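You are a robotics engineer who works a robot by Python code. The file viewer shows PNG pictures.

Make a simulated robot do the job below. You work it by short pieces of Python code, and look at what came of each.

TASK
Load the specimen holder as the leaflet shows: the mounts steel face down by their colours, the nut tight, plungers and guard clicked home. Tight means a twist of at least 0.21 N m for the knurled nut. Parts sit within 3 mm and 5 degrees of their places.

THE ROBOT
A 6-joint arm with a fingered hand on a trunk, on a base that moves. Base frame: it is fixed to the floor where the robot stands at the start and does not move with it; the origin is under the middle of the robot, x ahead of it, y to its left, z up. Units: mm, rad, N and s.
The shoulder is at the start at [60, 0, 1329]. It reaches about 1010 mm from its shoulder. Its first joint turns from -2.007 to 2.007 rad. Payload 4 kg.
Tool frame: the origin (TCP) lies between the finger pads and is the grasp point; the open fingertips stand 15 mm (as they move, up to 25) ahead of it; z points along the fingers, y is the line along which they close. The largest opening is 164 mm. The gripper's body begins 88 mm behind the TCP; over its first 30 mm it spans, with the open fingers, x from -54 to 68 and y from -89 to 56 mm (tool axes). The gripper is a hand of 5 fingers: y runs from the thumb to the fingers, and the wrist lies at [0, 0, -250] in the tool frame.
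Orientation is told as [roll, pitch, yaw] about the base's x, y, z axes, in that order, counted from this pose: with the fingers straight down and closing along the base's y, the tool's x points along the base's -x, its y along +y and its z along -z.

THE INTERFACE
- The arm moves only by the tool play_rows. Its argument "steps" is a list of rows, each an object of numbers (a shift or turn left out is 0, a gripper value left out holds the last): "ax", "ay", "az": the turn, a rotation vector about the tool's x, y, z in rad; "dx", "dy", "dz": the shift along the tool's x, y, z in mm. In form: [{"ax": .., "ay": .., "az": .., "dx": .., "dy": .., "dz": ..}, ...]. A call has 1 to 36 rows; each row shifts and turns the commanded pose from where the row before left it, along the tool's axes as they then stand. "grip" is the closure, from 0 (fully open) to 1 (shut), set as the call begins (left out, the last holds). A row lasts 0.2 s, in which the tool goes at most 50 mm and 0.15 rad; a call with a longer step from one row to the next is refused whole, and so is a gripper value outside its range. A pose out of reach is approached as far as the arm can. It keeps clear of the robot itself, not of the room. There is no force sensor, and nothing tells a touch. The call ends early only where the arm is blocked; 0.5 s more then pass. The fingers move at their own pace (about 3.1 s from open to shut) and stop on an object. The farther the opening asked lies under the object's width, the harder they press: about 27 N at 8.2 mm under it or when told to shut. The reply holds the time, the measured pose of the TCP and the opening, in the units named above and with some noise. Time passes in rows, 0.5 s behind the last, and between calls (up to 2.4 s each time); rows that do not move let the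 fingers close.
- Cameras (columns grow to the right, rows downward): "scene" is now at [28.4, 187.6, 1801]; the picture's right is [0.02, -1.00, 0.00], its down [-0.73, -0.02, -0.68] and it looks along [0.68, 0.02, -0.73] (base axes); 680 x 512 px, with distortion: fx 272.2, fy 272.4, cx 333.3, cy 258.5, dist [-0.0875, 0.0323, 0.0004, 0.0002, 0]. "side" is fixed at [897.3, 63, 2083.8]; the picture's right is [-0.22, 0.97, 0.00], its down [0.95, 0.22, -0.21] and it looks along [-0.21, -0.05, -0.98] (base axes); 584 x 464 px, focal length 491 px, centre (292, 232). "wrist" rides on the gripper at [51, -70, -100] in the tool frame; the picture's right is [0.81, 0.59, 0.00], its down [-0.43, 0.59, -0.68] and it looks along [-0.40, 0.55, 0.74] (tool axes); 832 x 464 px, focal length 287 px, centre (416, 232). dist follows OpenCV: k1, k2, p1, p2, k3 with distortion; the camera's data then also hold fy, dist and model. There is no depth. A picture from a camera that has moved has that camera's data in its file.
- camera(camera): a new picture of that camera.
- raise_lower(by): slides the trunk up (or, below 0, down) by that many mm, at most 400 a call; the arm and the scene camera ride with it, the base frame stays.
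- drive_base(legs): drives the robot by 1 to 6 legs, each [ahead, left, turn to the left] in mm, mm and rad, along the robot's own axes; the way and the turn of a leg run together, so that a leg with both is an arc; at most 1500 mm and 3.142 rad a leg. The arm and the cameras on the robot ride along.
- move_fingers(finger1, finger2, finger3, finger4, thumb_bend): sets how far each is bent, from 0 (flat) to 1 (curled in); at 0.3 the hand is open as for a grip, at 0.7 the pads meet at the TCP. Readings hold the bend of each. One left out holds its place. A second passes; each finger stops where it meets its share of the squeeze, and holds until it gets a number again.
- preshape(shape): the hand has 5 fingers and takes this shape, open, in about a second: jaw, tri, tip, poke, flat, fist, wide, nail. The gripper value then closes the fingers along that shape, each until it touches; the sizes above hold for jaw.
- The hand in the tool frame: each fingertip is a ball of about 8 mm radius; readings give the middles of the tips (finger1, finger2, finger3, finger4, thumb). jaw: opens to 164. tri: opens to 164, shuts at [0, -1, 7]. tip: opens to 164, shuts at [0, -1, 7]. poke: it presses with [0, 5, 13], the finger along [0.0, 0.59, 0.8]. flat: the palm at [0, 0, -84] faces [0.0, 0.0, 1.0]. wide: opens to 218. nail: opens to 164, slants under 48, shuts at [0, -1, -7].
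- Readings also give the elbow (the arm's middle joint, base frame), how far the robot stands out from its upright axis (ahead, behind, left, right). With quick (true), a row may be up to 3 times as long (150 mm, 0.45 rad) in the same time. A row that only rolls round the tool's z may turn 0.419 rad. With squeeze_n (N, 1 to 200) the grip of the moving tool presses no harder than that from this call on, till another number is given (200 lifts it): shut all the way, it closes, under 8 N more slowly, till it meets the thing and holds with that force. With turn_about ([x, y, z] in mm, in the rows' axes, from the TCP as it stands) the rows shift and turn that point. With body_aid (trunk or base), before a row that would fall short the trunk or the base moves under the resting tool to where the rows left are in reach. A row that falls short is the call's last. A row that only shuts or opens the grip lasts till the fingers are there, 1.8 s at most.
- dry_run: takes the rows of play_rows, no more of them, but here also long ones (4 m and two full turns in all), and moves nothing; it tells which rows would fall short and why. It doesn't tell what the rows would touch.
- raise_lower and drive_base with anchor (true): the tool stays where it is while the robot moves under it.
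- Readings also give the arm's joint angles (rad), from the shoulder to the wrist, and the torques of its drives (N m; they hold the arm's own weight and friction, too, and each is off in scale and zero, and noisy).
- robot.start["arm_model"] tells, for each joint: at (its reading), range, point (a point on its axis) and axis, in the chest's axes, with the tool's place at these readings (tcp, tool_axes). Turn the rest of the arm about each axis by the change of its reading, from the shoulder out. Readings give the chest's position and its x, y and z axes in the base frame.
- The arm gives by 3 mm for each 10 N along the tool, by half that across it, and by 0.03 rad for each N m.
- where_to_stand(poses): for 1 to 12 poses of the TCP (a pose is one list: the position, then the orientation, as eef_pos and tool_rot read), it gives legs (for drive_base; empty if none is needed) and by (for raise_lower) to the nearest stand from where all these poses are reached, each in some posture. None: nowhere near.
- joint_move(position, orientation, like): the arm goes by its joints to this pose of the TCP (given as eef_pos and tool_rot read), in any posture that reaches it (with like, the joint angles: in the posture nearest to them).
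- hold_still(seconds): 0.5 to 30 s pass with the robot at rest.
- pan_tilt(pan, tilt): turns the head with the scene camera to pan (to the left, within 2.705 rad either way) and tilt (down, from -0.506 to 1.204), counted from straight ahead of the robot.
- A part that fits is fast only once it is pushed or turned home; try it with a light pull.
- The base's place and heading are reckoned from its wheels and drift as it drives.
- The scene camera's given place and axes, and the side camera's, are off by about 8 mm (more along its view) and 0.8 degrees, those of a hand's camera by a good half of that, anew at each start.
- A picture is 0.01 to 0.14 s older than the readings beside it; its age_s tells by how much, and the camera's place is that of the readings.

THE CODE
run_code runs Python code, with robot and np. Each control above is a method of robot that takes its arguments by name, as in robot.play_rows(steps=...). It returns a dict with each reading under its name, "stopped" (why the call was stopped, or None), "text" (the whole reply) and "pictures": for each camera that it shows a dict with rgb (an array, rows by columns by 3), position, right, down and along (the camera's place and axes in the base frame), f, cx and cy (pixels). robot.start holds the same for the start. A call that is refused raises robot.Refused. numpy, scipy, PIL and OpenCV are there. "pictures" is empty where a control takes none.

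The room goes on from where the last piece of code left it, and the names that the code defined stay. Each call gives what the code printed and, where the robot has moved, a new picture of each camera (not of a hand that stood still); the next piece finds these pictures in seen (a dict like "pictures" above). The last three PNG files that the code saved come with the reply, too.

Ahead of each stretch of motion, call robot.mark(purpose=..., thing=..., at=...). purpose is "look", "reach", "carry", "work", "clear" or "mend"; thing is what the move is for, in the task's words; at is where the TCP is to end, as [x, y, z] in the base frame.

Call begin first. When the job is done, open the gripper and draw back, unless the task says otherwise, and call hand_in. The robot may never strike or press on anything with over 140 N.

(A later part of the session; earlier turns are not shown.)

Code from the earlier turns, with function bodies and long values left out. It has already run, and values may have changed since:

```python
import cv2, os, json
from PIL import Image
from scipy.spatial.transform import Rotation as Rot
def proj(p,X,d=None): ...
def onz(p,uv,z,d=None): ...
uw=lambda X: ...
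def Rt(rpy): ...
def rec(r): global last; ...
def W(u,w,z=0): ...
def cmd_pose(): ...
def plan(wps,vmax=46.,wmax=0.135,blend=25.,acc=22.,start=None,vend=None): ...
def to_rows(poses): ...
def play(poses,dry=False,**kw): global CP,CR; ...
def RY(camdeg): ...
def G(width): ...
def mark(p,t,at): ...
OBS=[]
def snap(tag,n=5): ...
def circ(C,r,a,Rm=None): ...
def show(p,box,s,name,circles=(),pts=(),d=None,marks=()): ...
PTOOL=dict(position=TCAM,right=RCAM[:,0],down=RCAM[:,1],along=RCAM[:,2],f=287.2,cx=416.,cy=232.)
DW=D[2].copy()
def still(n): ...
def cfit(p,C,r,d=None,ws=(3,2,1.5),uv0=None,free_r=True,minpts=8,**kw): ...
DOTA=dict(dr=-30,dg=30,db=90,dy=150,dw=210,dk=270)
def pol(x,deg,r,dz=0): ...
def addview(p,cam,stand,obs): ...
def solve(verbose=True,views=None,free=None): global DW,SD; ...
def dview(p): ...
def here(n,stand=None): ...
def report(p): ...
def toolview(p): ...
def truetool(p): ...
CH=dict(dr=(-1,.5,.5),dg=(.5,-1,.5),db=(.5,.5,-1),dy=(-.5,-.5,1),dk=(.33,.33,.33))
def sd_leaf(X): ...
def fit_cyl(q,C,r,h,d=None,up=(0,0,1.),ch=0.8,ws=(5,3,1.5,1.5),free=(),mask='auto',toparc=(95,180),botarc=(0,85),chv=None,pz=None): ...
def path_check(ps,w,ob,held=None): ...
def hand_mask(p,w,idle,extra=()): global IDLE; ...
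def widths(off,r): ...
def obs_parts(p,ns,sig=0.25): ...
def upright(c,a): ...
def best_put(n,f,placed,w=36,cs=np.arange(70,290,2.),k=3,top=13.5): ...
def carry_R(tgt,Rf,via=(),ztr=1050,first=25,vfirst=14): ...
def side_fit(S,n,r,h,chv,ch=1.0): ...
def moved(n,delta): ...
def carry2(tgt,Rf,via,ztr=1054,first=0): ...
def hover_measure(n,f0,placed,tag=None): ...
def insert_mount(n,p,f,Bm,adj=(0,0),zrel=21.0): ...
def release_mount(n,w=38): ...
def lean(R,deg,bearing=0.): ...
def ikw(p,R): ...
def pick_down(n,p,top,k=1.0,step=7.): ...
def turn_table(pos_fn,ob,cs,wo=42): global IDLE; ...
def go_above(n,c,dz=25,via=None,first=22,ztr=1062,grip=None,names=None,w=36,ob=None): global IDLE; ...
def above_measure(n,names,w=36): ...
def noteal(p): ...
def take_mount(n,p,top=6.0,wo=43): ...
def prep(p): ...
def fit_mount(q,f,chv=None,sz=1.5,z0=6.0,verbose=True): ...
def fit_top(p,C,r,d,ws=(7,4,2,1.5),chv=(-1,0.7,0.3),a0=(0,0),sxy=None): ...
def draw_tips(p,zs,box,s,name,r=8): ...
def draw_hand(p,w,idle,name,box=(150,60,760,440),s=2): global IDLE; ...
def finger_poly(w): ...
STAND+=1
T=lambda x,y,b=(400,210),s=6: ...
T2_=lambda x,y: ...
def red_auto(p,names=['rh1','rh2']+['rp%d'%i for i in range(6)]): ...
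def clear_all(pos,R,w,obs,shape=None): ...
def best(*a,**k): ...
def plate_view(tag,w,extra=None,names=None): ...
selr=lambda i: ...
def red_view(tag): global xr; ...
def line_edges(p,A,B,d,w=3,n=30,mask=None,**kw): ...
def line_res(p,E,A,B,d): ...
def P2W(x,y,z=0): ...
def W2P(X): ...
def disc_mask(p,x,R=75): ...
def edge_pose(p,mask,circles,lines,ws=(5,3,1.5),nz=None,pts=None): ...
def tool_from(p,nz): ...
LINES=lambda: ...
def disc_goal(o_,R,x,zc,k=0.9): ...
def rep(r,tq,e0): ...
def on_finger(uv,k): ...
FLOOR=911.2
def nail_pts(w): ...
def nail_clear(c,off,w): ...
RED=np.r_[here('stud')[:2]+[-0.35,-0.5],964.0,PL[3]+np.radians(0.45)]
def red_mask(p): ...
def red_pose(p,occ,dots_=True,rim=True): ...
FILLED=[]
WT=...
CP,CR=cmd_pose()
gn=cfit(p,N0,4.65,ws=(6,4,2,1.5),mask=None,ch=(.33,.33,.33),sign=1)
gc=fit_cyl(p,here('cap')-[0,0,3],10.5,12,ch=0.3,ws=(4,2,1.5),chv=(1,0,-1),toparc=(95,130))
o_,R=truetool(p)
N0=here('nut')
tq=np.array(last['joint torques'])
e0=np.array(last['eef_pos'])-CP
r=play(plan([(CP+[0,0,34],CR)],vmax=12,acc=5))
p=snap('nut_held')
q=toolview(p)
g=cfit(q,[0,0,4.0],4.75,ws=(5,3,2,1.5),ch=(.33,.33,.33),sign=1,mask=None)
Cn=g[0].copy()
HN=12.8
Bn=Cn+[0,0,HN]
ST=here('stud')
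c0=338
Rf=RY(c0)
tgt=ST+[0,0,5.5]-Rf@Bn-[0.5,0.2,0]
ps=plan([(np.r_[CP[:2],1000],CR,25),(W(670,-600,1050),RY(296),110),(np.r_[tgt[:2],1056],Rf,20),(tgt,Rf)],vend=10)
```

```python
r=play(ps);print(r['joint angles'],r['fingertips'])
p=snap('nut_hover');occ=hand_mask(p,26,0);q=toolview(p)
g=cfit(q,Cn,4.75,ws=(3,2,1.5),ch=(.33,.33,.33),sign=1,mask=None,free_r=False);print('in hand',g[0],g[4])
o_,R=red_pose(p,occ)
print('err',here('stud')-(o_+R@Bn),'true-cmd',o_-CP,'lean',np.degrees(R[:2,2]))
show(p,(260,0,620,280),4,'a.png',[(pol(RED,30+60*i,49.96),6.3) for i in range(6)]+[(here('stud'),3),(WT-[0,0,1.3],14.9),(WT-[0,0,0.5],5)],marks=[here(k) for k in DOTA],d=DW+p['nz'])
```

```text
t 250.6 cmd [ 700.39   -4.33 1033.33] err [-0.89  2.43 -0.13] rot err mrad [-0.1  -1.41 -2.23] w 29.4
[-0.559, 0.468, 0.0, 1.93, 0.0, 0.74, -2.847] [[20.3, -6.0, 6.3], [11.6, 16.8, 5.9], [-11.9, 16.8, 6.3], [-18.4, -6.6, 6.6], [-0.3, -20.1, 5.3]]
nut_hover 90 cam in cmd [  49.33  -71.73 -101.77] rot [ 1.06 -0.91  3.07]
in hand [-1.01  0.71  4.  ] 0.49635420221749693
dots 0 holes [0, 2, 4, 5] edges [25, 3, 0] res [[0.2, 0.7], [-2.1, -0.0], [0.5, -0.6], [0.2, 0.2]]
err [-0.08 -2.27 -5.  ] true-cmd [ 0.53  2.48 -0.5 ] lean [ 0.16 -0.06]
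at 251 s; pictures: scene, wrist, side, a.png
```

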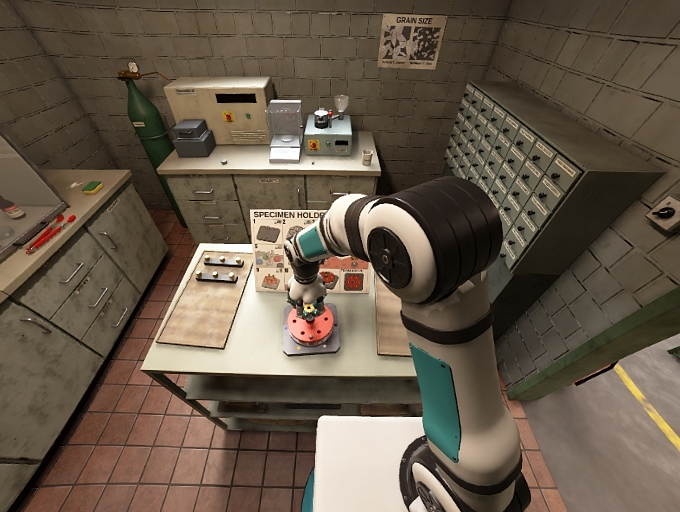

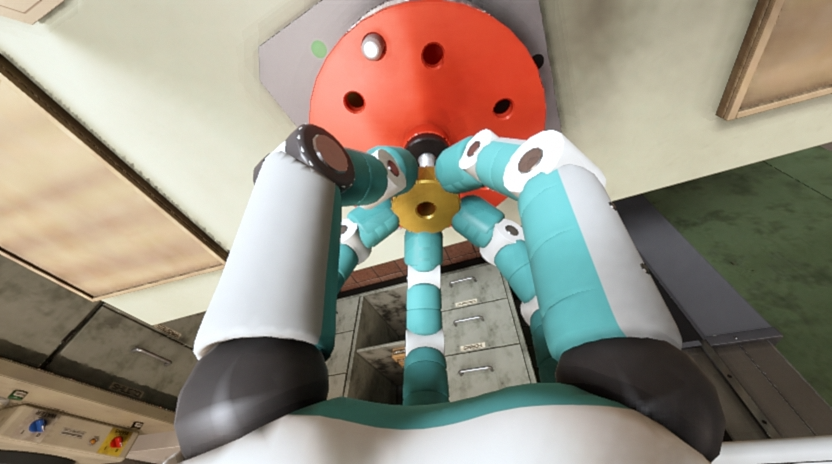

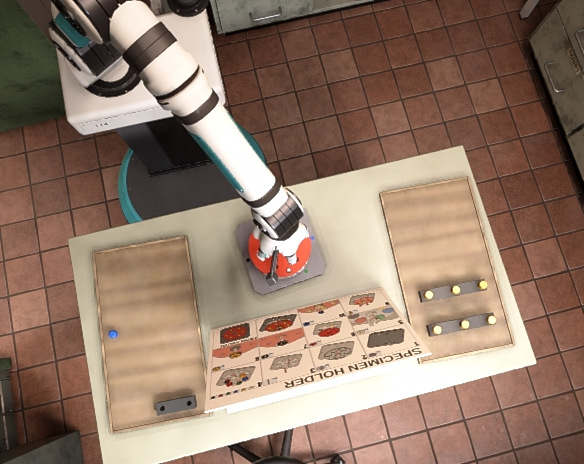

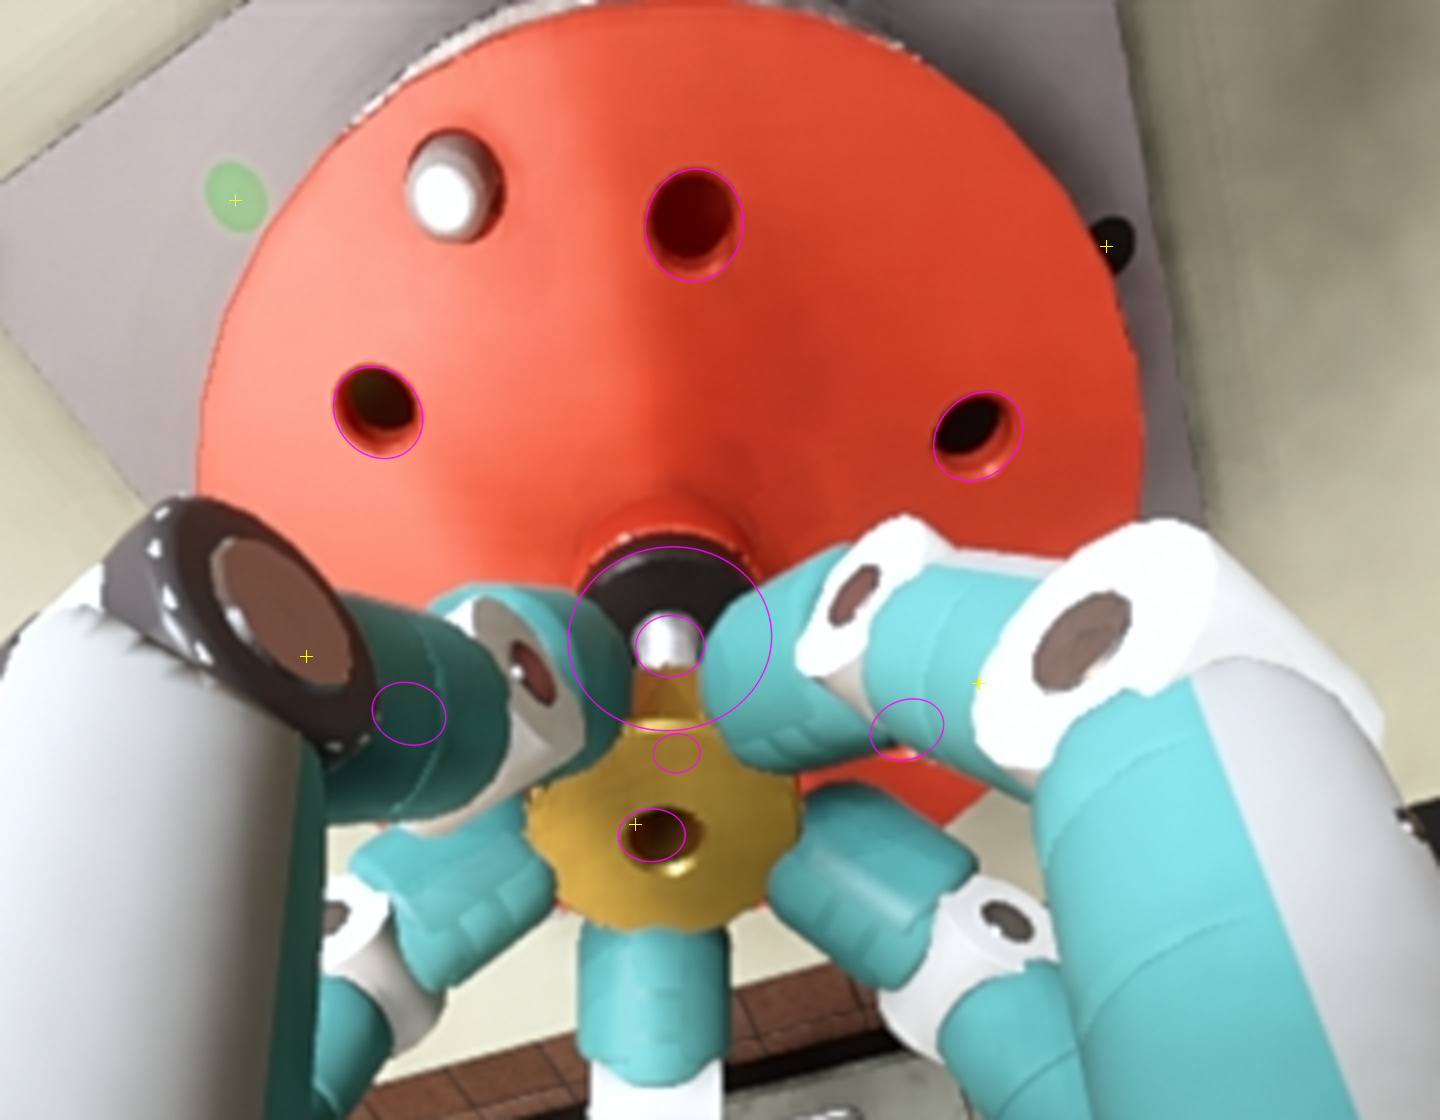

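```python
LINES=lambda:[(P2W(-74,-89.5),P2W(74,-89.5)),(P2W(-74,89.5),P2W(74,89.5)),(P2W(-89.5,-74),P2W(-89.5,74)),(P2W(89.5,-74),P2W(89.5,74))]
def held_mask(C,r,h):
    m=np.zeros((464,832),np.uint8);P_=np.vstack([proj(PTOOL,circ(np.array(C)+[0,0,z],r+1.5,np.linspace(0,6.28,30)),DW) for z in (0,h)]).astype(np.int32)
    cv2.fillConvexPoly(m,cv2.convexHull(P_),1);return m>0
def red_pose(p,occ):
    mk=occ|red_mask(p);prep(p);pts=[]
    for k in DOTA:
        X=here(k);uv=proj(p,circ(X,5,np.linspace(0,6.28,16)),DW).astype(int)
        if uv.min()<2 or uv[:,0].max()>829 or uv[:,1].max()>400 or mk[uv[:,1],uv[:,0]].mean()>0.35: continue
        g=cfit(p,X,5.0,mask=mk,free_r=False,ws=(6,3,1.5,1.2),ch=CH.get(k),sign=1 if k in CH else (-1 if k=='dw' else 0))
        if g and g[4]<0.3: pts.append((X,g[2],0.2))
    nd=len(pts);hs={}
    for i in range(6):
        X=pol(RED,30+60*i,49.96);uv=proj(p,circ(X,6.3,np.linspace(0,6.28,16)),DW).astype(int)
        if uv.min()<2 or uv[:,0].max()>829 or uv[:,1].max()>380 or occ[uv[:,1],uv[:,0]].mean()>0.2 or i in FILLED: continue
        g=cfit(p,X,6.3,mask=occ|p['teal'],free_r=False,ws=(6,3,1.5,1.2),ch=(0.3,0.6,0.3),sign=1,minc=3)
        if g and g[4]<0.4: pts.append((X,g[2],0.5));hs[i]=g[2]
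    nz,E_=edge_pose(p,mk|p['teal'],[],LINES(),pts=pts);p['nz']=nz;p['hs']=hs
    print('dots',nd,'holes',list(hs),'edges',[len(e) for e in E_],'res',[np.round(proj(p,X,DW+nz)[0]-uv,1).tolist() for X,uv,s in pts])
    return tool_from(p,nz)
o_,R=red_pose(p,occ|held_mask(Cn,16.5,HN))
print('err',here('stud')-(o_+R@Bn),'true-cmd',o_-CP,'lean',np.degrees(R[:2,2]))
show(p,(370,120,490,250),8,'a.png',[(WT-[0,0,1.3],14.9),(WT-[0,0,8],14.9),(WT-[0,0,0.5],5),(o_+R@Cn,4.75),(o_+R@Cn,16.1),(o_+R@Bn,16.1),(WT+[0,0,5],4)],d=DW+p['nz'])
def rollrows(total,dz=0,wmax=0.41,ramp=(0.15,0.3)):
    "rows that roll round the tool's z (positive: clockwise from above), sinking by dz"
    s=np.sign(total);T=abs(total);n=1
    while True:
        v=np.minimum(wmax,[min(ramp[i] if i<len(ramp) else 9,ramp[n-1-i] if n-1-i<len(ramp) else 9) for i in range(n)])
        if v.sum()>=T: break
        n+=1
    v=v*T/v.sum();return [dict(az=float(s*a),**({'dz':float(dz*a/T)} if dz else {})) for a in v]
print(len(rollrows(5.7)))
```

```text
dots 1 holes [0, 4, 5] edges [24, 6, 0, 19] res [[-0.2, 0.0], [0.4, 0.4], [0.3, -0.4], [0.2, 0.3]]
err [-0.26 -1.97 -5.43] true-cmd [ 0.72  2.14 -0.07] lean [0.14 0.09]
16
at 251 s; pictures: a.png
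```

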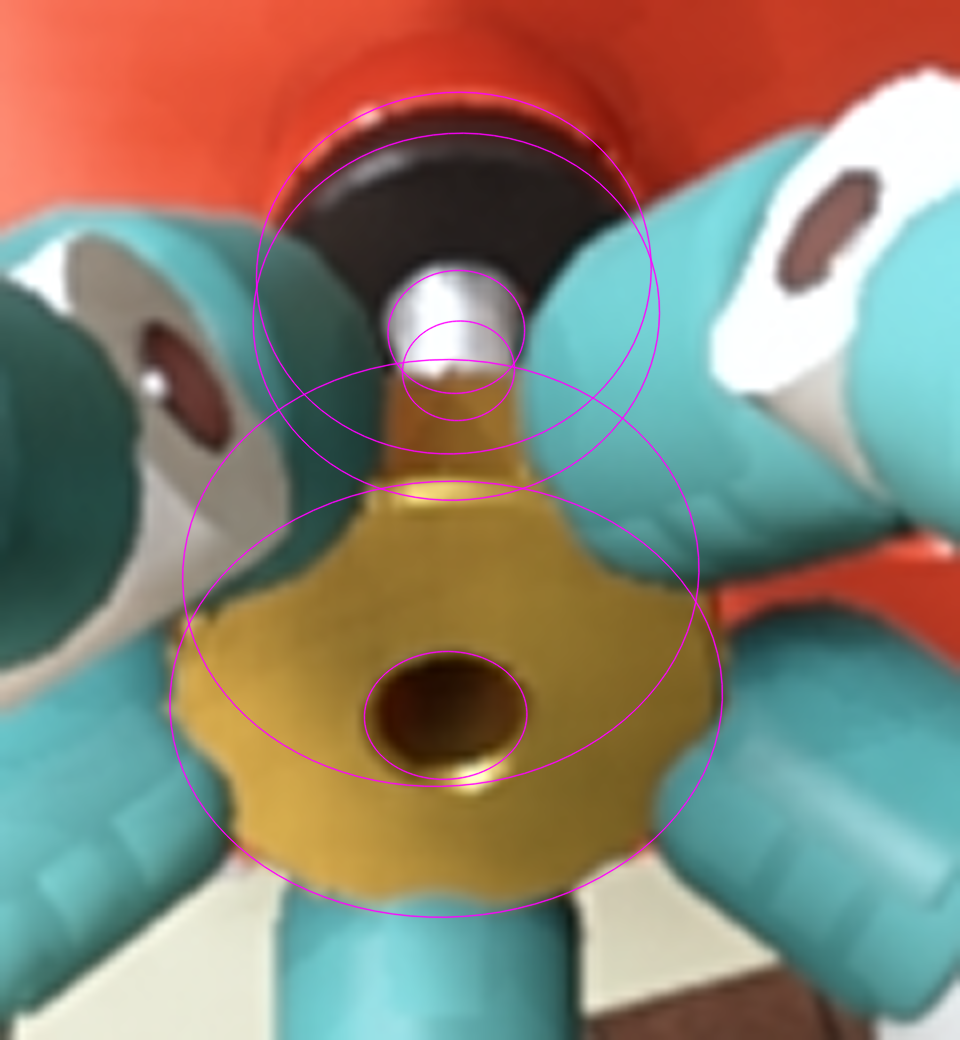

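```python
c_=robot.camera(camera='wrist');print([k for k in c_ if k!='pictures'])
def readings(n=8):
    rs=[robot.camera(camera='scene') for _ in range(n)]
    if 'joint torques' not in rs[0]: rs=[last]
    return np.mean([x['joint torques'] for x in rs],0),np.mean([x['eef_pos'] for x in rs],0),np.std([x['joint torques'] for x in rs],0)
tq,ee,sd_=readings();print(tq,sd_,ee-CP);e0=ee-CP
err=here('stud')-(o_+R@Bn);t1=CP+np.r_[err[:2]*0.95,0]
mark('work','knurled nut',t1-[0,0,8])
r=play([(t1-[0,0,z],CR) for z in (0.7,2.5,4.5,6.2,7.8)])
tq2,ee2,_=readings();print('torque',tq2-tq,'err change',ee2-CP-e0)
p=snap('nut_set');o_,R=red_pose(p,occ|held_mask(Cn,16.5,HN));q=toolview(p)
g=cfit(q,Cn,4.75,ws=(3,2,1.5),ch=(.33,.33,.33),sign=1,mask=None,free_r=False);print('in hand',g[0],g[4])
print('err',here('stud')-(o_+R@Bn),'true-cmd',o_-CP,'lean',np.degrees(R[:2,2]))
show(p,(370,120,490,250),8,'a.png',[(WT-[0,0,1.3],14.9),(WT-[0,0,0.5],5),(o_+R@Cn,4.75),(o_+R@Cn,16.1)],d=DW+p['nz'])
```

```text
['stopped', 'text', 'taken']
[  0.8  -19.     0.84  -8.2    0.02   0.     0.08] [0. 0. 0. 0. 0. 0. 0.] [-0.89  2.43 -0.13]
t 252.0 cmd [ 700.14   -6.2  1025.53] err [-0.44  1.6   0.37] rot err mrad [ 2.72 -1.61 -2.23] w 29.4
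torque [ 1.04  0.41 -0.52 -0.01 -0.05  0.08 -0.09] err change [ 0.45 -0.83  0.5 ]
nut_set 91 cam in cmd [  50.02  -70.81 -101.47] rot [ 0.64 -4.76 -0.37]
dots 0 holes [0, 4, 5] edges [26, 4, 0, 19] res [[0.1, 0.4], [0.2, 0.0], [0.1, 0.4]]
in hand [-1.05  0.9   4.  ] 0.33013513952706103
err [-0.15  0.34  2.53] true-cmd [ 0.89  1.66 -0.23] lean [0.05 0.23]
at 252 s; pictures: scene, wrist, side, a.png
```

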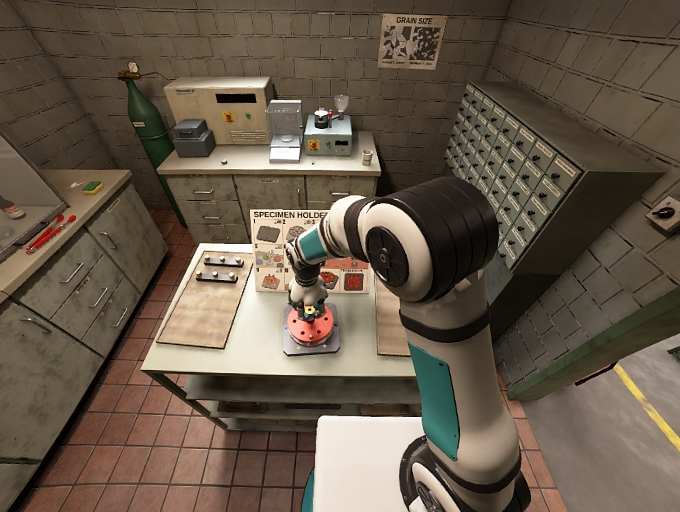

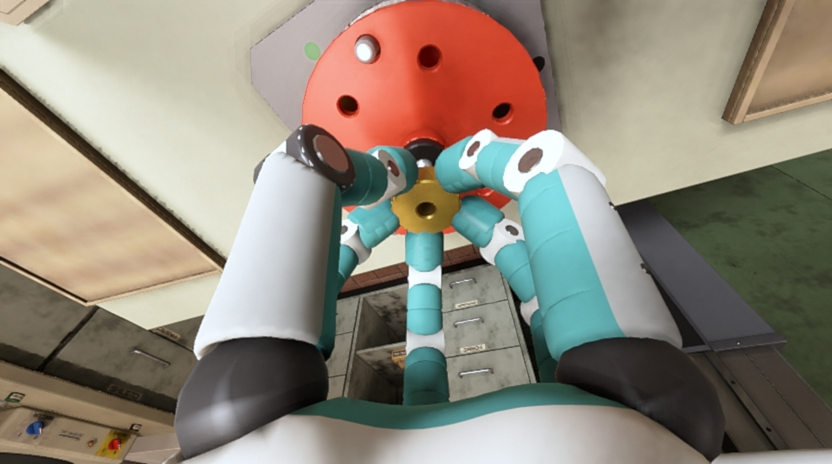

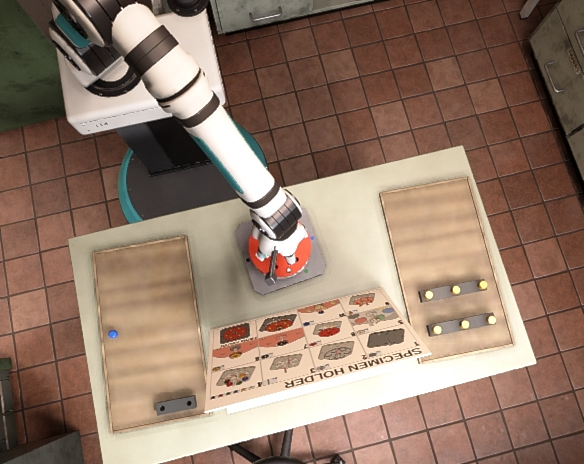

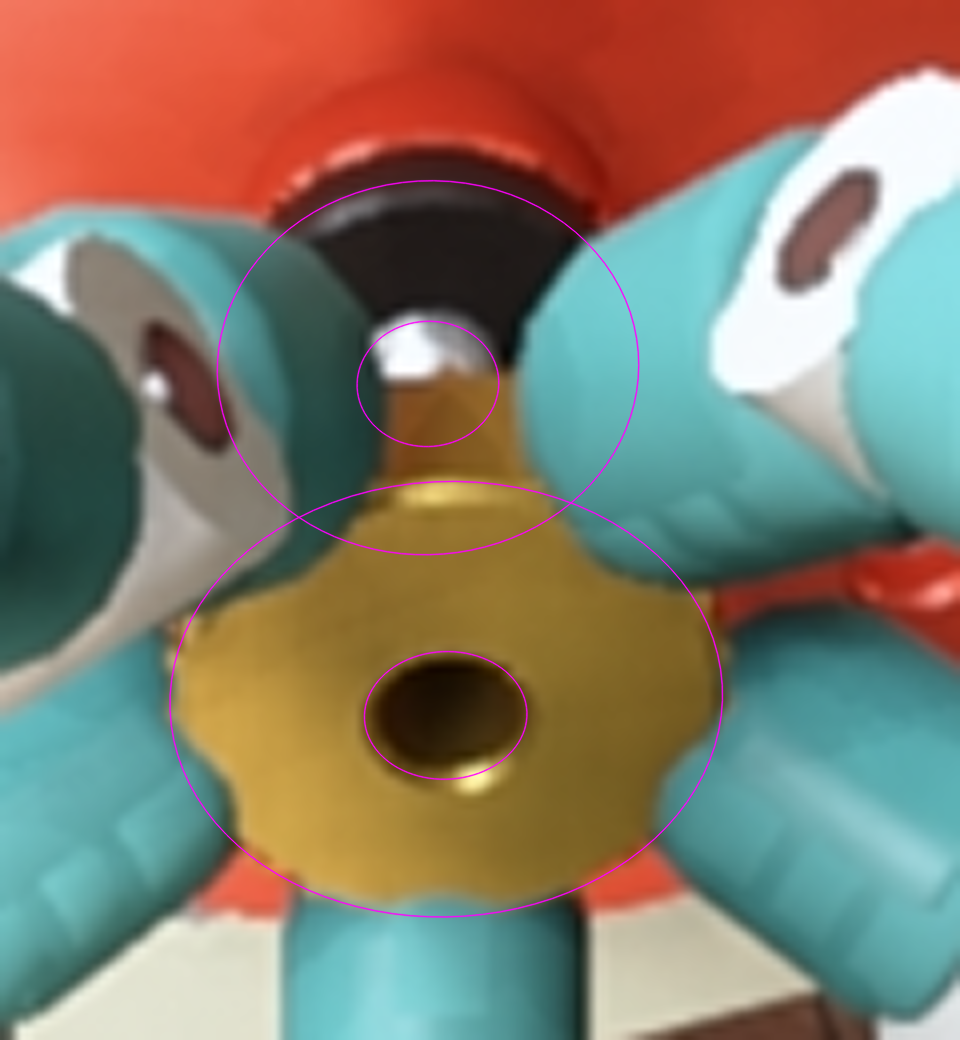

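```python
tq=np.array(last['joint torques']);e0=np.array(last['eef_pos'])-CP
r=play([(CP-[0,0,z],CR) for z in (1.7,3.4)]);dq=rep(r,tq,e0)
p=snap('nut_set2');o_,R=red_pose(p,occ|held_mask(Cn,16.5,HN));q=toolview(p)
g=cfit(q,Cn,4.75,ws=(3,2,1.5),ch=(.33,.33,.33),sign=1,mask=None,free_r=False);print('in hand',g[0],g[4])
print('err',here('stud')-(o_+R@Bn),'true-cmd',o_-CP,'lean',np.degrees(R[:2,2]))
show(p,(370,120,490,250),8,'a.png',[(WT-[0,0,1.3],14.9),(WT-[0,0,0.5],5),(o_+R@Cn,4.75),(o_+R@Cn,16.1)],d=DW+p['nz'])
```

```text
t 252.7 cmd [ 700.14   -6.2  1022.13] err [ 0.46  2.5  -0.43] rot err mrad [ 2.72 -1.61 -2.23] w 29.4
torque [ 2.03 -0.22  0.62 -0.35 -0.65 -0.11 -0.03] err change [ 0.9  0.9 -0.8]
nut_set2 92 cam in cmd [  49.77  -71.28 -100.77] rot [ 2.6  -4.73  1.59]
dots 0 holes [0, 4, 5] edges [29, 2, 0, 20] res [[-0.1, 0.6], [0.2, 0.0], [-0.1, 0.4]]
in hand [-1.09  0.77  4.  ] 0.5453482512660974
err [0.14 0.4  6.21] true-cmd [ 0.58  1.6  -0.51] lean [0.12 0.22]
at 253 s; pictures: scene, wrist, side, a.png
```

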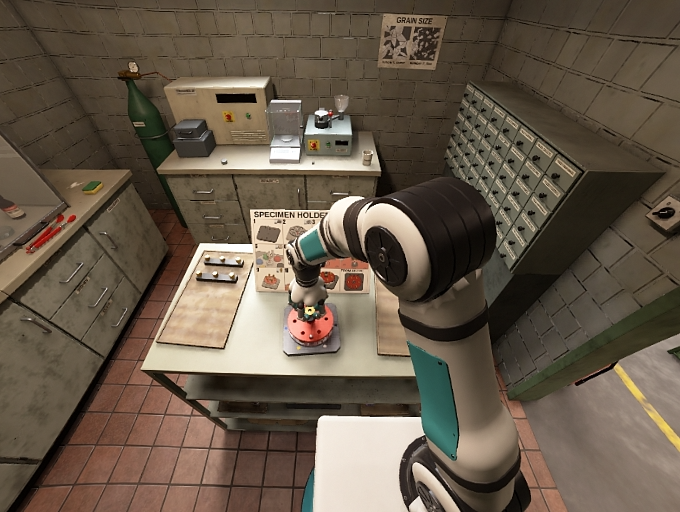

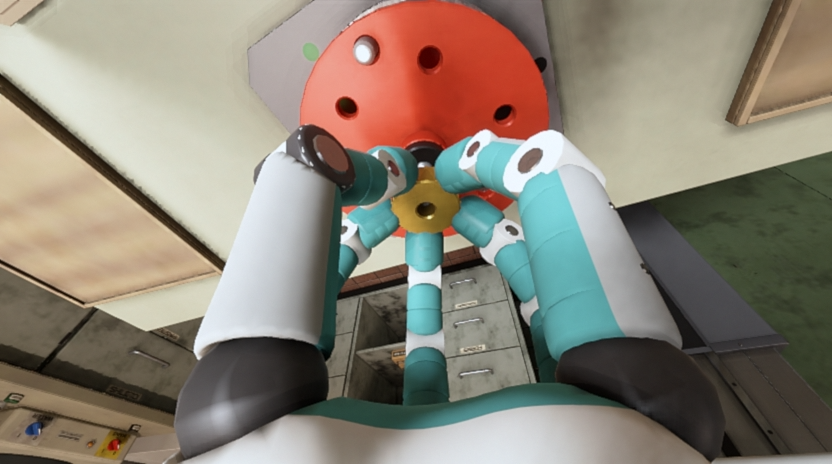

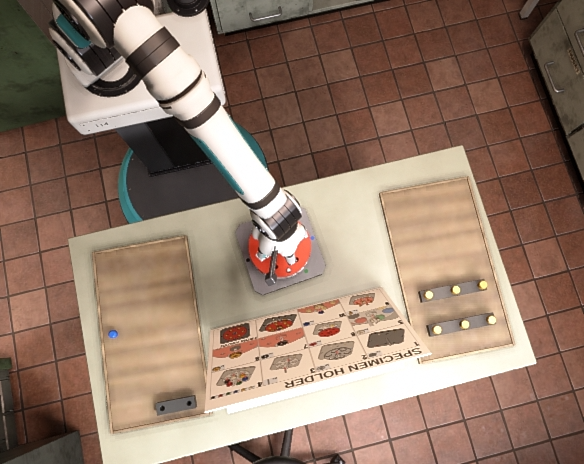

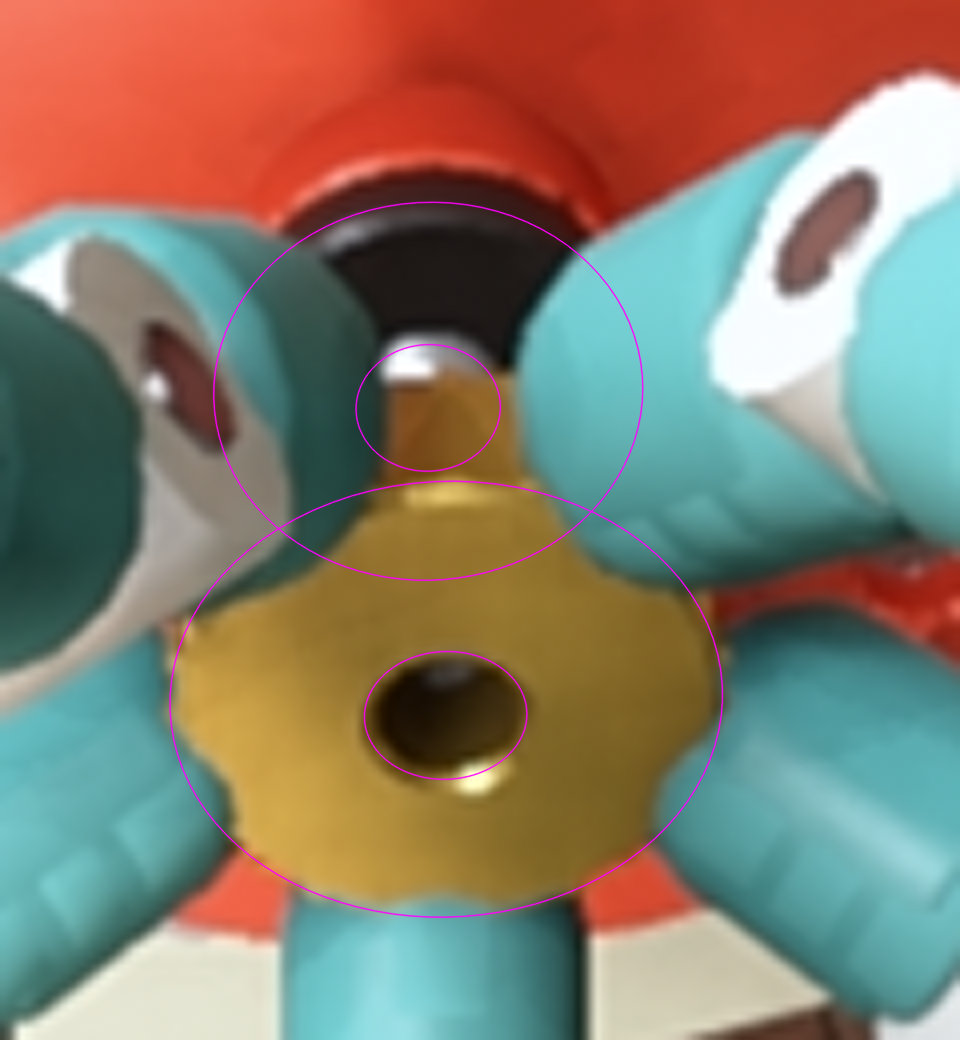

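```python
TQ0=np.array([1.0,-19.0,0.8,-8.3,0.0,0.0,0.03]);t1=CP+[-0.35,0.4,0];CP0=t1.copy()
for i in range(3):
    r=play([((t1 if i==0 else CP)-[0,0,z],CR) for z in (2,4)]);dq=np.array(r['joint torques'])-TQ0;print(dq)
    p=snap('nut_set%d'%(3+i),3);o_,R=red_pose(p,occ|held_mask(Cn,16.5,HN));q=toolview(p)
    print('err',here('stud')-(o_+R@Bn),'true-cmd',o_-CP)
    if dq[1]>1.5 or dq[3]>1.5: break
show(p,(370,120,490,250),8,'a.png',[(WT-[0,0,1.3],14.9),(here('stud'),3),(o_+R@Cn,4.75),(o_+R@Cn,16.1)],d=DW+p['nz'])
```

```text
t 253.4 cmd [ 699.79   -5.8  1018.13] err [-0.49  0.7   0.27] rot err mrad [ 1.41 -0.1  -2.23] w 29.4
[ 0.64  0.38 -0.31  0.33 -0.32  0.03  0.06]
nut_set3 93 cam in cmd [  51.    -71.48 -101.07] rot [ 1.05 -4.71  0.38]
dots 1 holes [0] edges [24, 2, 0, 20] res [[-0.2, 0.0], [0.1, 0.8]]
err [ 0.03  0.34 10.14] true-cmd [ 1.06  1.28 -0.44]
t 254.4 cmd [ 699.79   -5.8  1014.13] err [-0.69  1.1  -0.23] rot err mrad [ 1.21 -2.92 -2.22] w 29.3
[ 0.68  0.43  0.13  0.09 -0.17 -0.14 -0.03]
nut_set4 94 cam in cmd [ 49.6  -71.24 -99.37] rot [-0.02 -3.81  1.99]
dots 0 holes [0, 5] edges [27, 2, 0, 20] res [[-0.0, 0.7], [0.1, 0.4]]
err [ 0.21  0.08 14.94] true-cmd [ 0.87  1.56 -1.24]
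t 255.0 cmd [ 699.79   -5.8  1010.13] err [0.81 1.5  0.47] rot err mrad [ 2.72 -1.61 -2.23] w 29.2
[ 1.12  0.23  0.28  0.3  -0.24 -0.08 -0.1 ]
nut_set5 95 cam in cmd [  51.05  -70.77 -101.27] rot [ 0.21 -4.16  1.31]
dots 0 holes [0, 5] edges [24, 1, 0, 21] res [[-0.1, 0.7], [0.1, 0.5]]
err [ 0.09  0.23 17.68] true-cmd [0.99 1.39 0.02]
at 255 s; pictures: scene, wrist, side, a.png
```

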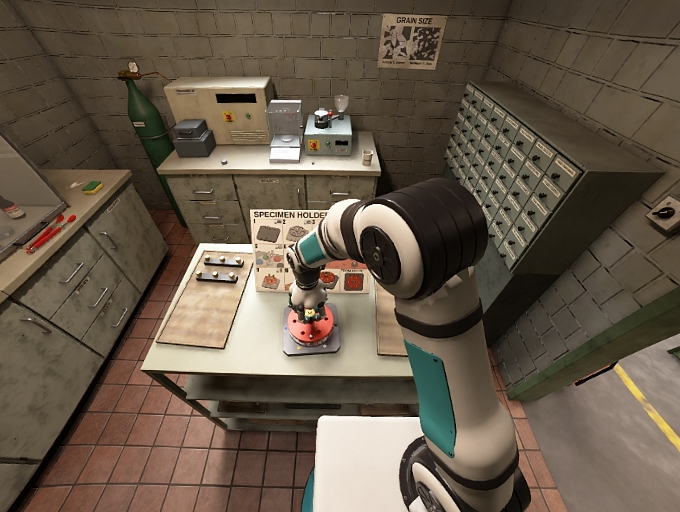

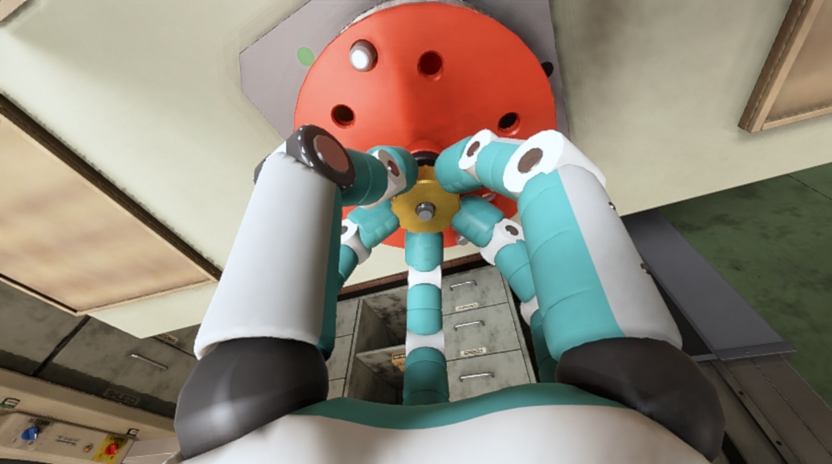

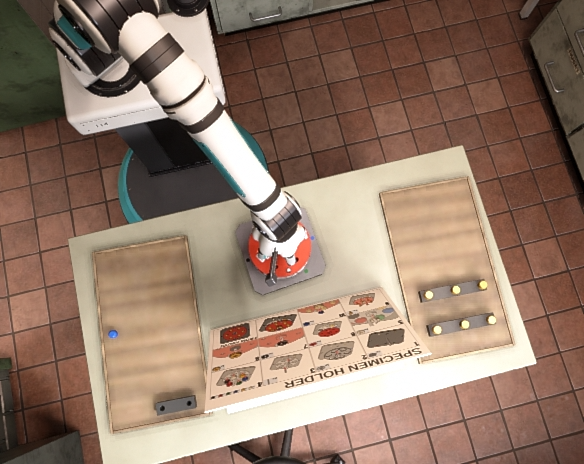

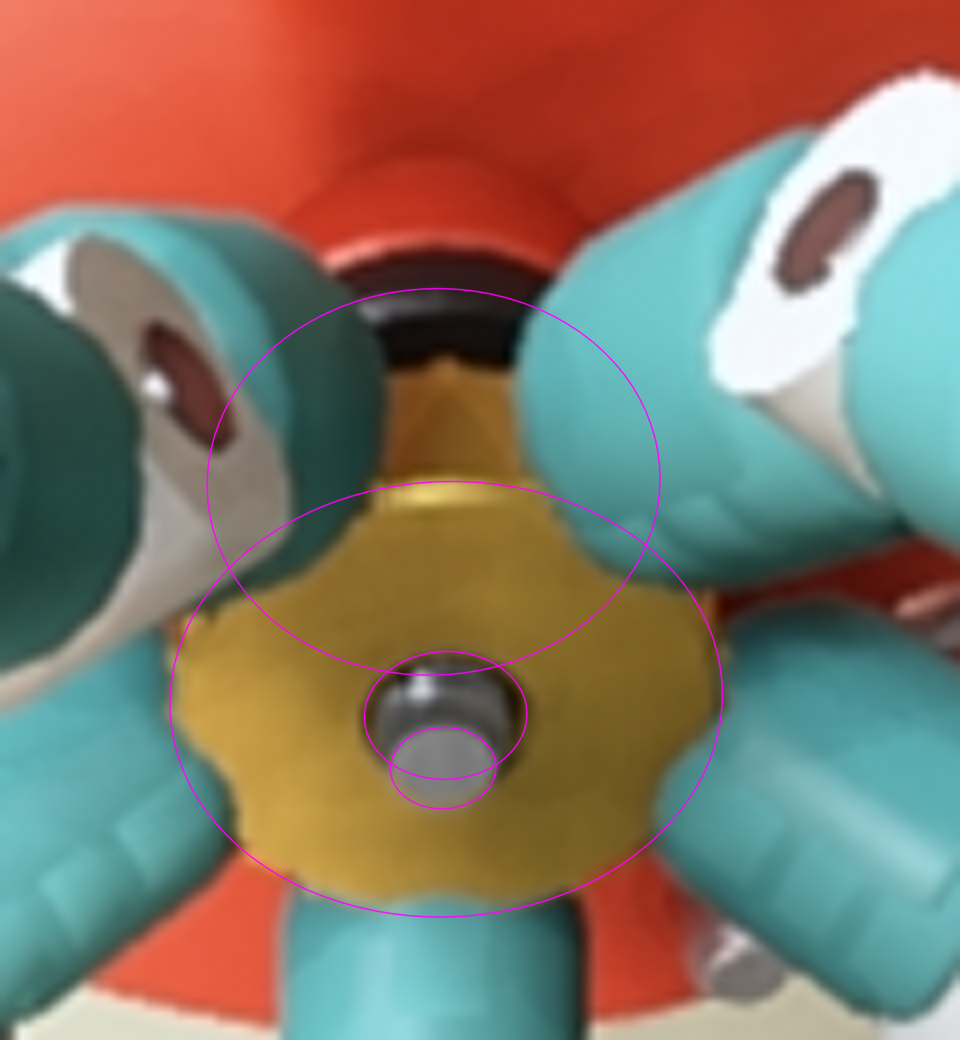

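```python
def nut_look(tag,n=3):
    global p,o_,R,q
    p=snap(tag,n);o_,R=red_pose(p,occ|held_mask(Cn,16.5,HN));q=toolview(p)
    print('nut bottom over washer',(o_+R@Bn)[2]-983.4,'err',(here('stud')-(o_+R@Bn))[:2],'true-cmd',o_-CP)
    show(p,(370,120,490,280),6,'a.png',[(WT-[0,0,1.3],14.9),(here('stud'),3),(o_+R@Cn,4.75),(o_+R@Cn,16.1)],d=DW+p['nz'])
for i in range(3):
    r=play([(CP-[0,0,z],CR) for z in (1.8,3.5)]);dq=np.array(r['joint torques'])-TQ0;print(dq)
    nut_look('nut_set%d'%(6+i))
    if dq[1]>1.5 or dq[3]>1.5: break
```

```text
t 255.7 cmd [ 699.79   -5.8  1006.63] err [0.11 1.6  0.67] rot err mrad [ 2.72 -1.61 -2.23] w 29.2
[ 1.81  0.25  0.72  0.3  -0.52  0.12  0.02]
nut_set6 96 cam in cmd [  50.5   -71.51 -100.97] rot [ 2.02 -4.39  1.28]
dots 0 holes [0, 5] edges [25, 1, 0, 21] res [[-0.0, 0.6], [0.1, 0.5]]
nut bottom over washer 5.890153551910316 err [0.15 0.32] true-cmd [ 0.91  1.3  -0.54]
t 256.3 cmd [ 699.79   -5.8  1003.13] err [0.41 1.8  1.27] rot err mrad [ 1.41 -0.1  -2.23] w 29.1
[ 1.1   0.99 -0.09  0.47 -0.41 -0.13 -0.01]
nut_set7 97 cam in cmd [  50.02  -69.28 -102.17] rot [ 0.61 -7.1   0.87]
dots 0 holes [0, 5] edges [27, 3, 0, 21] res [[-0.3, 0.6], [-0.2, 0.6]]
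nut bottom over washer 2.8697374833578806 err [0.76 0.1 ] true-cmd [ 0.32  1.51 -0.06]
t 256.8 cmd [699.79  -5.8  999.63] err [0.41 1.9  4.47] rot err mrad [ 2.72 -1.61 -2.23] w 29.1
[ 0.41  3.06 -0.38  2.29 -0.23 -0.17  0.05]
nut_set8 98 cam in cmd [  49.96  -69.21 -105.47] rot [ 1.57 -7.18  0.65]
dots 0 holes [0, 5] edges [27, 4, 0, 21] res [[-0.3, 0.7], [-0.2, 0.6]]
nut bottom over washer 2.63617259420721 err [0.77 0.1 ] true-cmd [0.3 1.5 3.2]
at 257 s; pictures: scene, wrist, side, a.png
```

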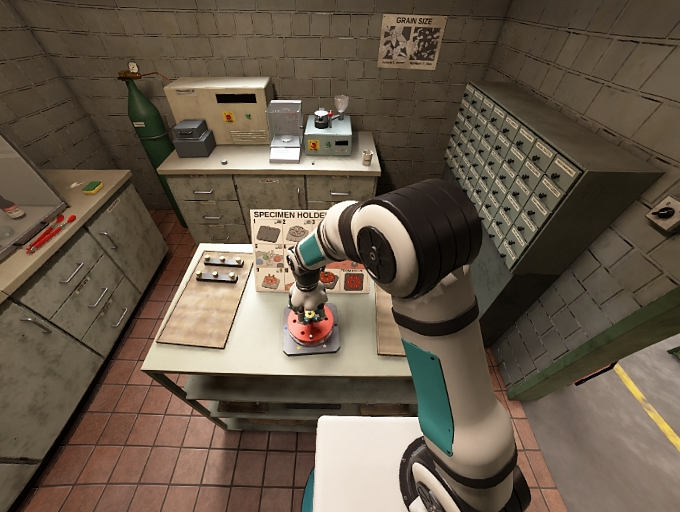

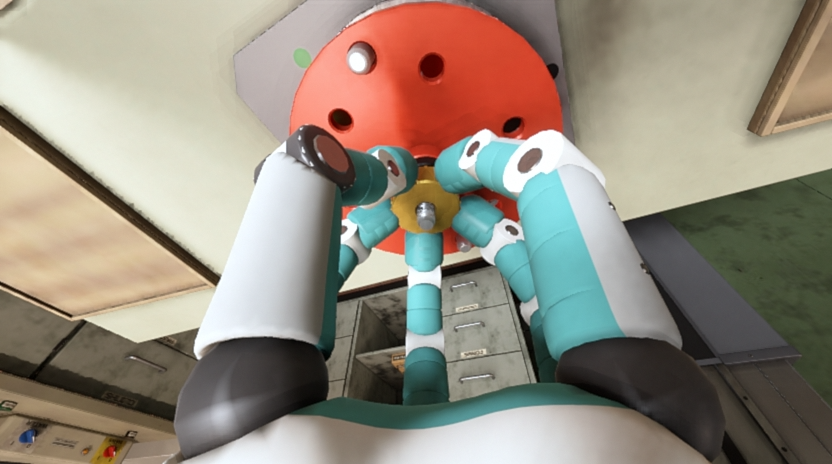

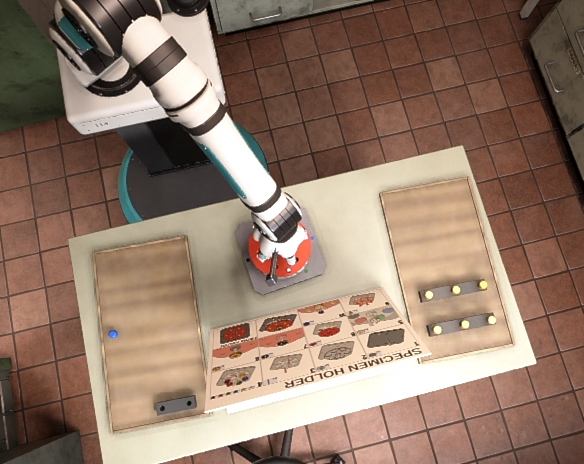

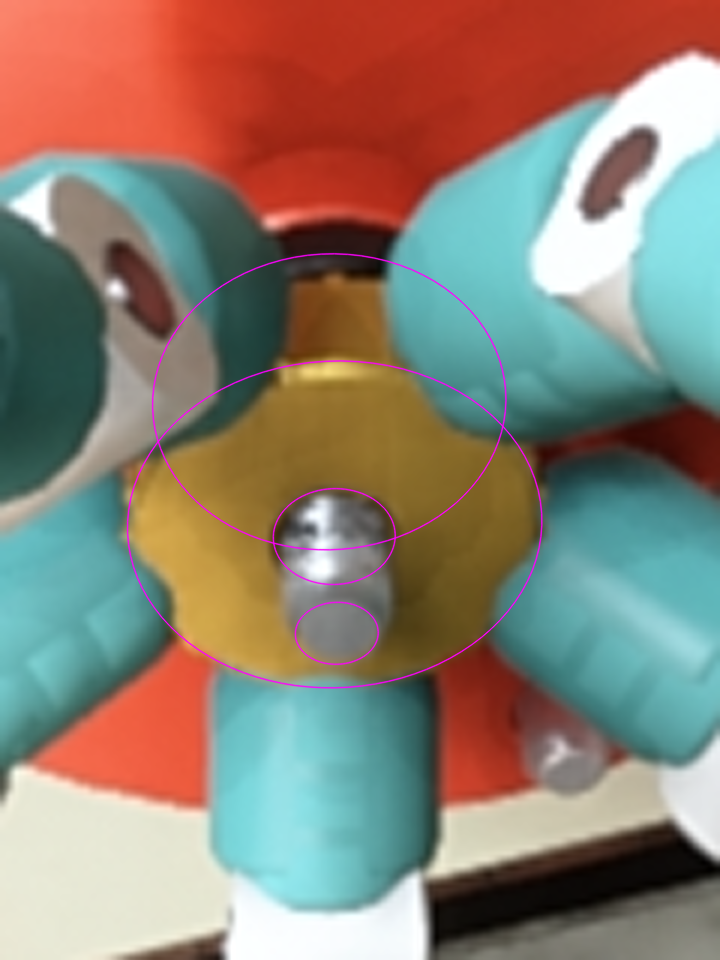

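```python
def roll(rows,**kw):
    global CP,CR
    r=rec(robot.play_rows(steps=rows,**kw))
    if r['stopped']: print(r['text']);CP,CR=cmd_pose();return r
    for w in rows:
        CP=CP+CR@np.array([w.get('dx',0),w.get('dy',0),w.get('dz',0)]);CR=CR@Rot.from_rotvec([0,0,w.get('az',0)]).as_matrix()
    print('t',r['time_s'],'j7',r['joint angles'][6],'torque',np.array(r['joint torques'])-TQ0,'err',np.array(r['eef_pos'])-CP,'roll err mrad',Rot.from_matrix(Rt(r['tool_rot'])@CR.T).as_rotvec()[2]*1000,'w',r['grip_width'])
    return r
mark('work','knurled nut',CP)
r=roll(rollrows(np.radians(158),wmax=0.33),squeeze_n=15)
nut_look('nut_t1',5)
```

```text
t 259.2 j7 -0.098 torque [ 0.34  3.47  0.23  1.7  -0.19 -0.14 -0.02] err [-0.39  1.2   2.37] roll err mrad 6.393847625502797 w 29.0
nut_t1 99 cam in cmd [  52.24  -70.26 -103.37] rot [-3.29 -5.42 -6.49]
dots 0 holes [2, 3] edges [18, 10, 0, 0] res [[-0.3, -0.2], [-0.6, 0.4]]
nut bottom over washer 3.032091451686483 err [-0.48 -0.27] true-cmd [-0.52  1.99  3.59]
at 259 s; pictures: scene, wrist, side, a.png
```

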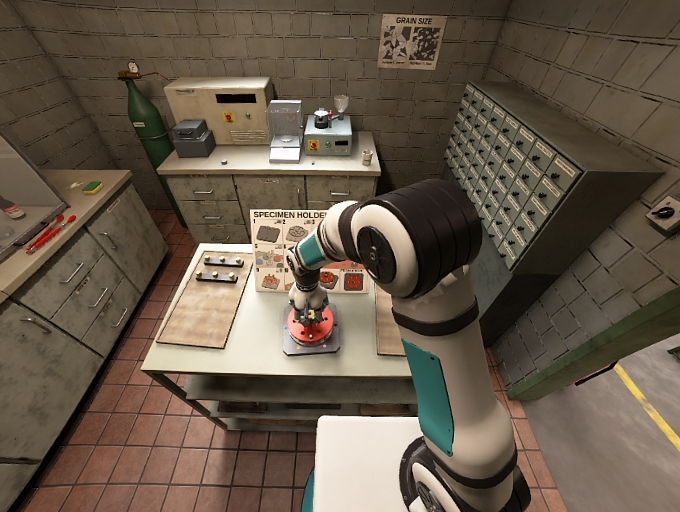

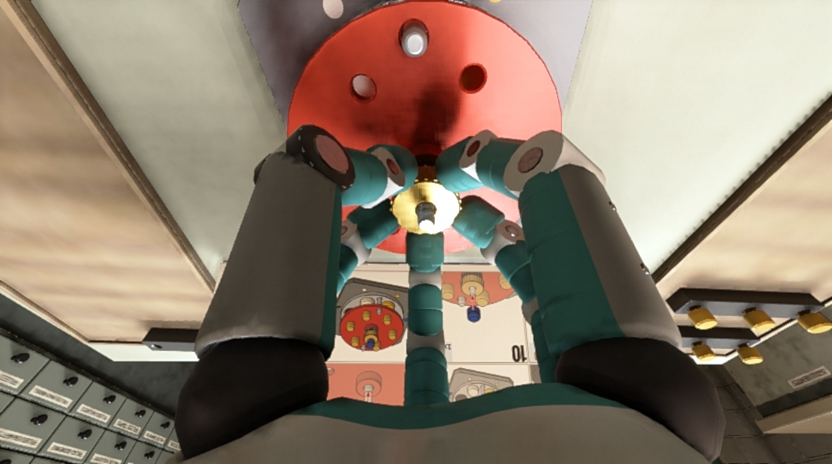

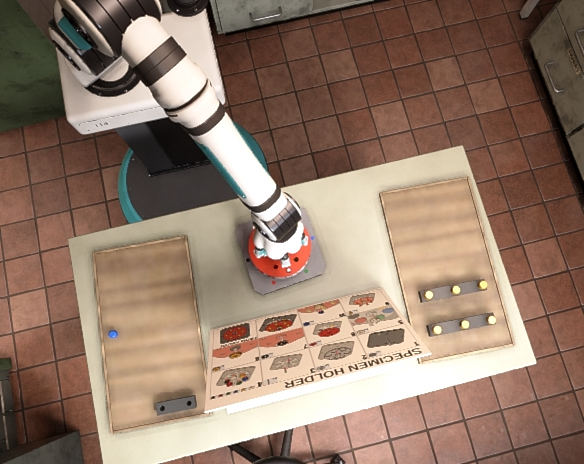

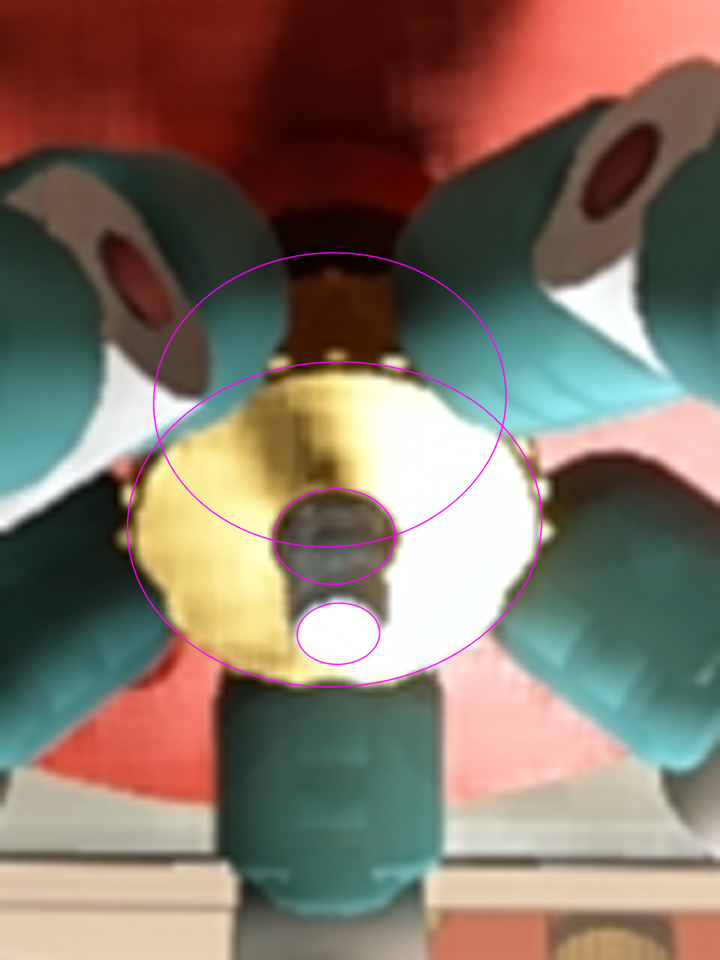

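```python
r=roll(rollrows(2.95,wmax=0.36))
nut_look('nut_t2',5);print(r['fingertips'])
def protrusion(p):
    q=toolview(p)
    b=cfit(q,Cn,16.0,ws=(3,2,1.5),ch=(-0.3,-0.7,1),sign=1,free_r=False,mask=hand_mask(p,24,0)&False,arc=(0,180))
    X=np.r_[-0.6,0.4,-8.0];s=cfit(q,X,3.0,ws=(3,2,1.2),free_r=False,mask=None,arc=(0,180))
    return np.round(b[2],1),np.round(s[2],1),round(s[4],2)
for i in (97,98,99,100): print(OBS[i]['tag'],protrusion(OBS[i]))
im=np.hstack([cv2.resize(OBS[i]['rgb'][145:250,385:470],None,fx=5,fy=5,interpolation=cv2.INTER_CUBIC) for i in (98,99,100)]);Image.fromarray(im).save('b.png')
```

```text
t 261.6 j7 2.848 torque [ 1.98  2.92  0.13  2.73 -0.49 -0.01  0.08] err [-0.79  0.6   3.67] roll err mrad -2.7929487027186326 w 28.7
nut_t2 100 cam in cmd [  51.21  -70.76 -103.57] rot [ 2.01 -7.22  1.19]
dots 0 holes [0, 5] edges [9, 12, 0, 0] res [[-0.4, -1.1], [1.0, 1.5]]
nut bottom over washer 3.0521801940512887 err [0.81 0.91] true-cmd [0.35 1.26 3.61]
[[20.6, -6.0, 5.2], [11.6, 16.8, 5.9], [-12.6, 17.3, 6.9], [-19.4, -6.1, 6.5], [0.6, -21.5, 6.1]]
nut_set7 (array([425.4, 208.9]), array([426.5, 225. ]), 0.16)
nut_set8 (array([425.5, 209.2]), array([426.5, 225.3]), 0.14)
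nut_t1 (array([427.4, 210.8]), array([426.2, 225.4]), 0.19)
nut_t2 (array([425.4, 209.1]), array([425.6, 226.6]), 0.14)
at 262 s; pictures: scene, wrist, side, a.png, b.png
```

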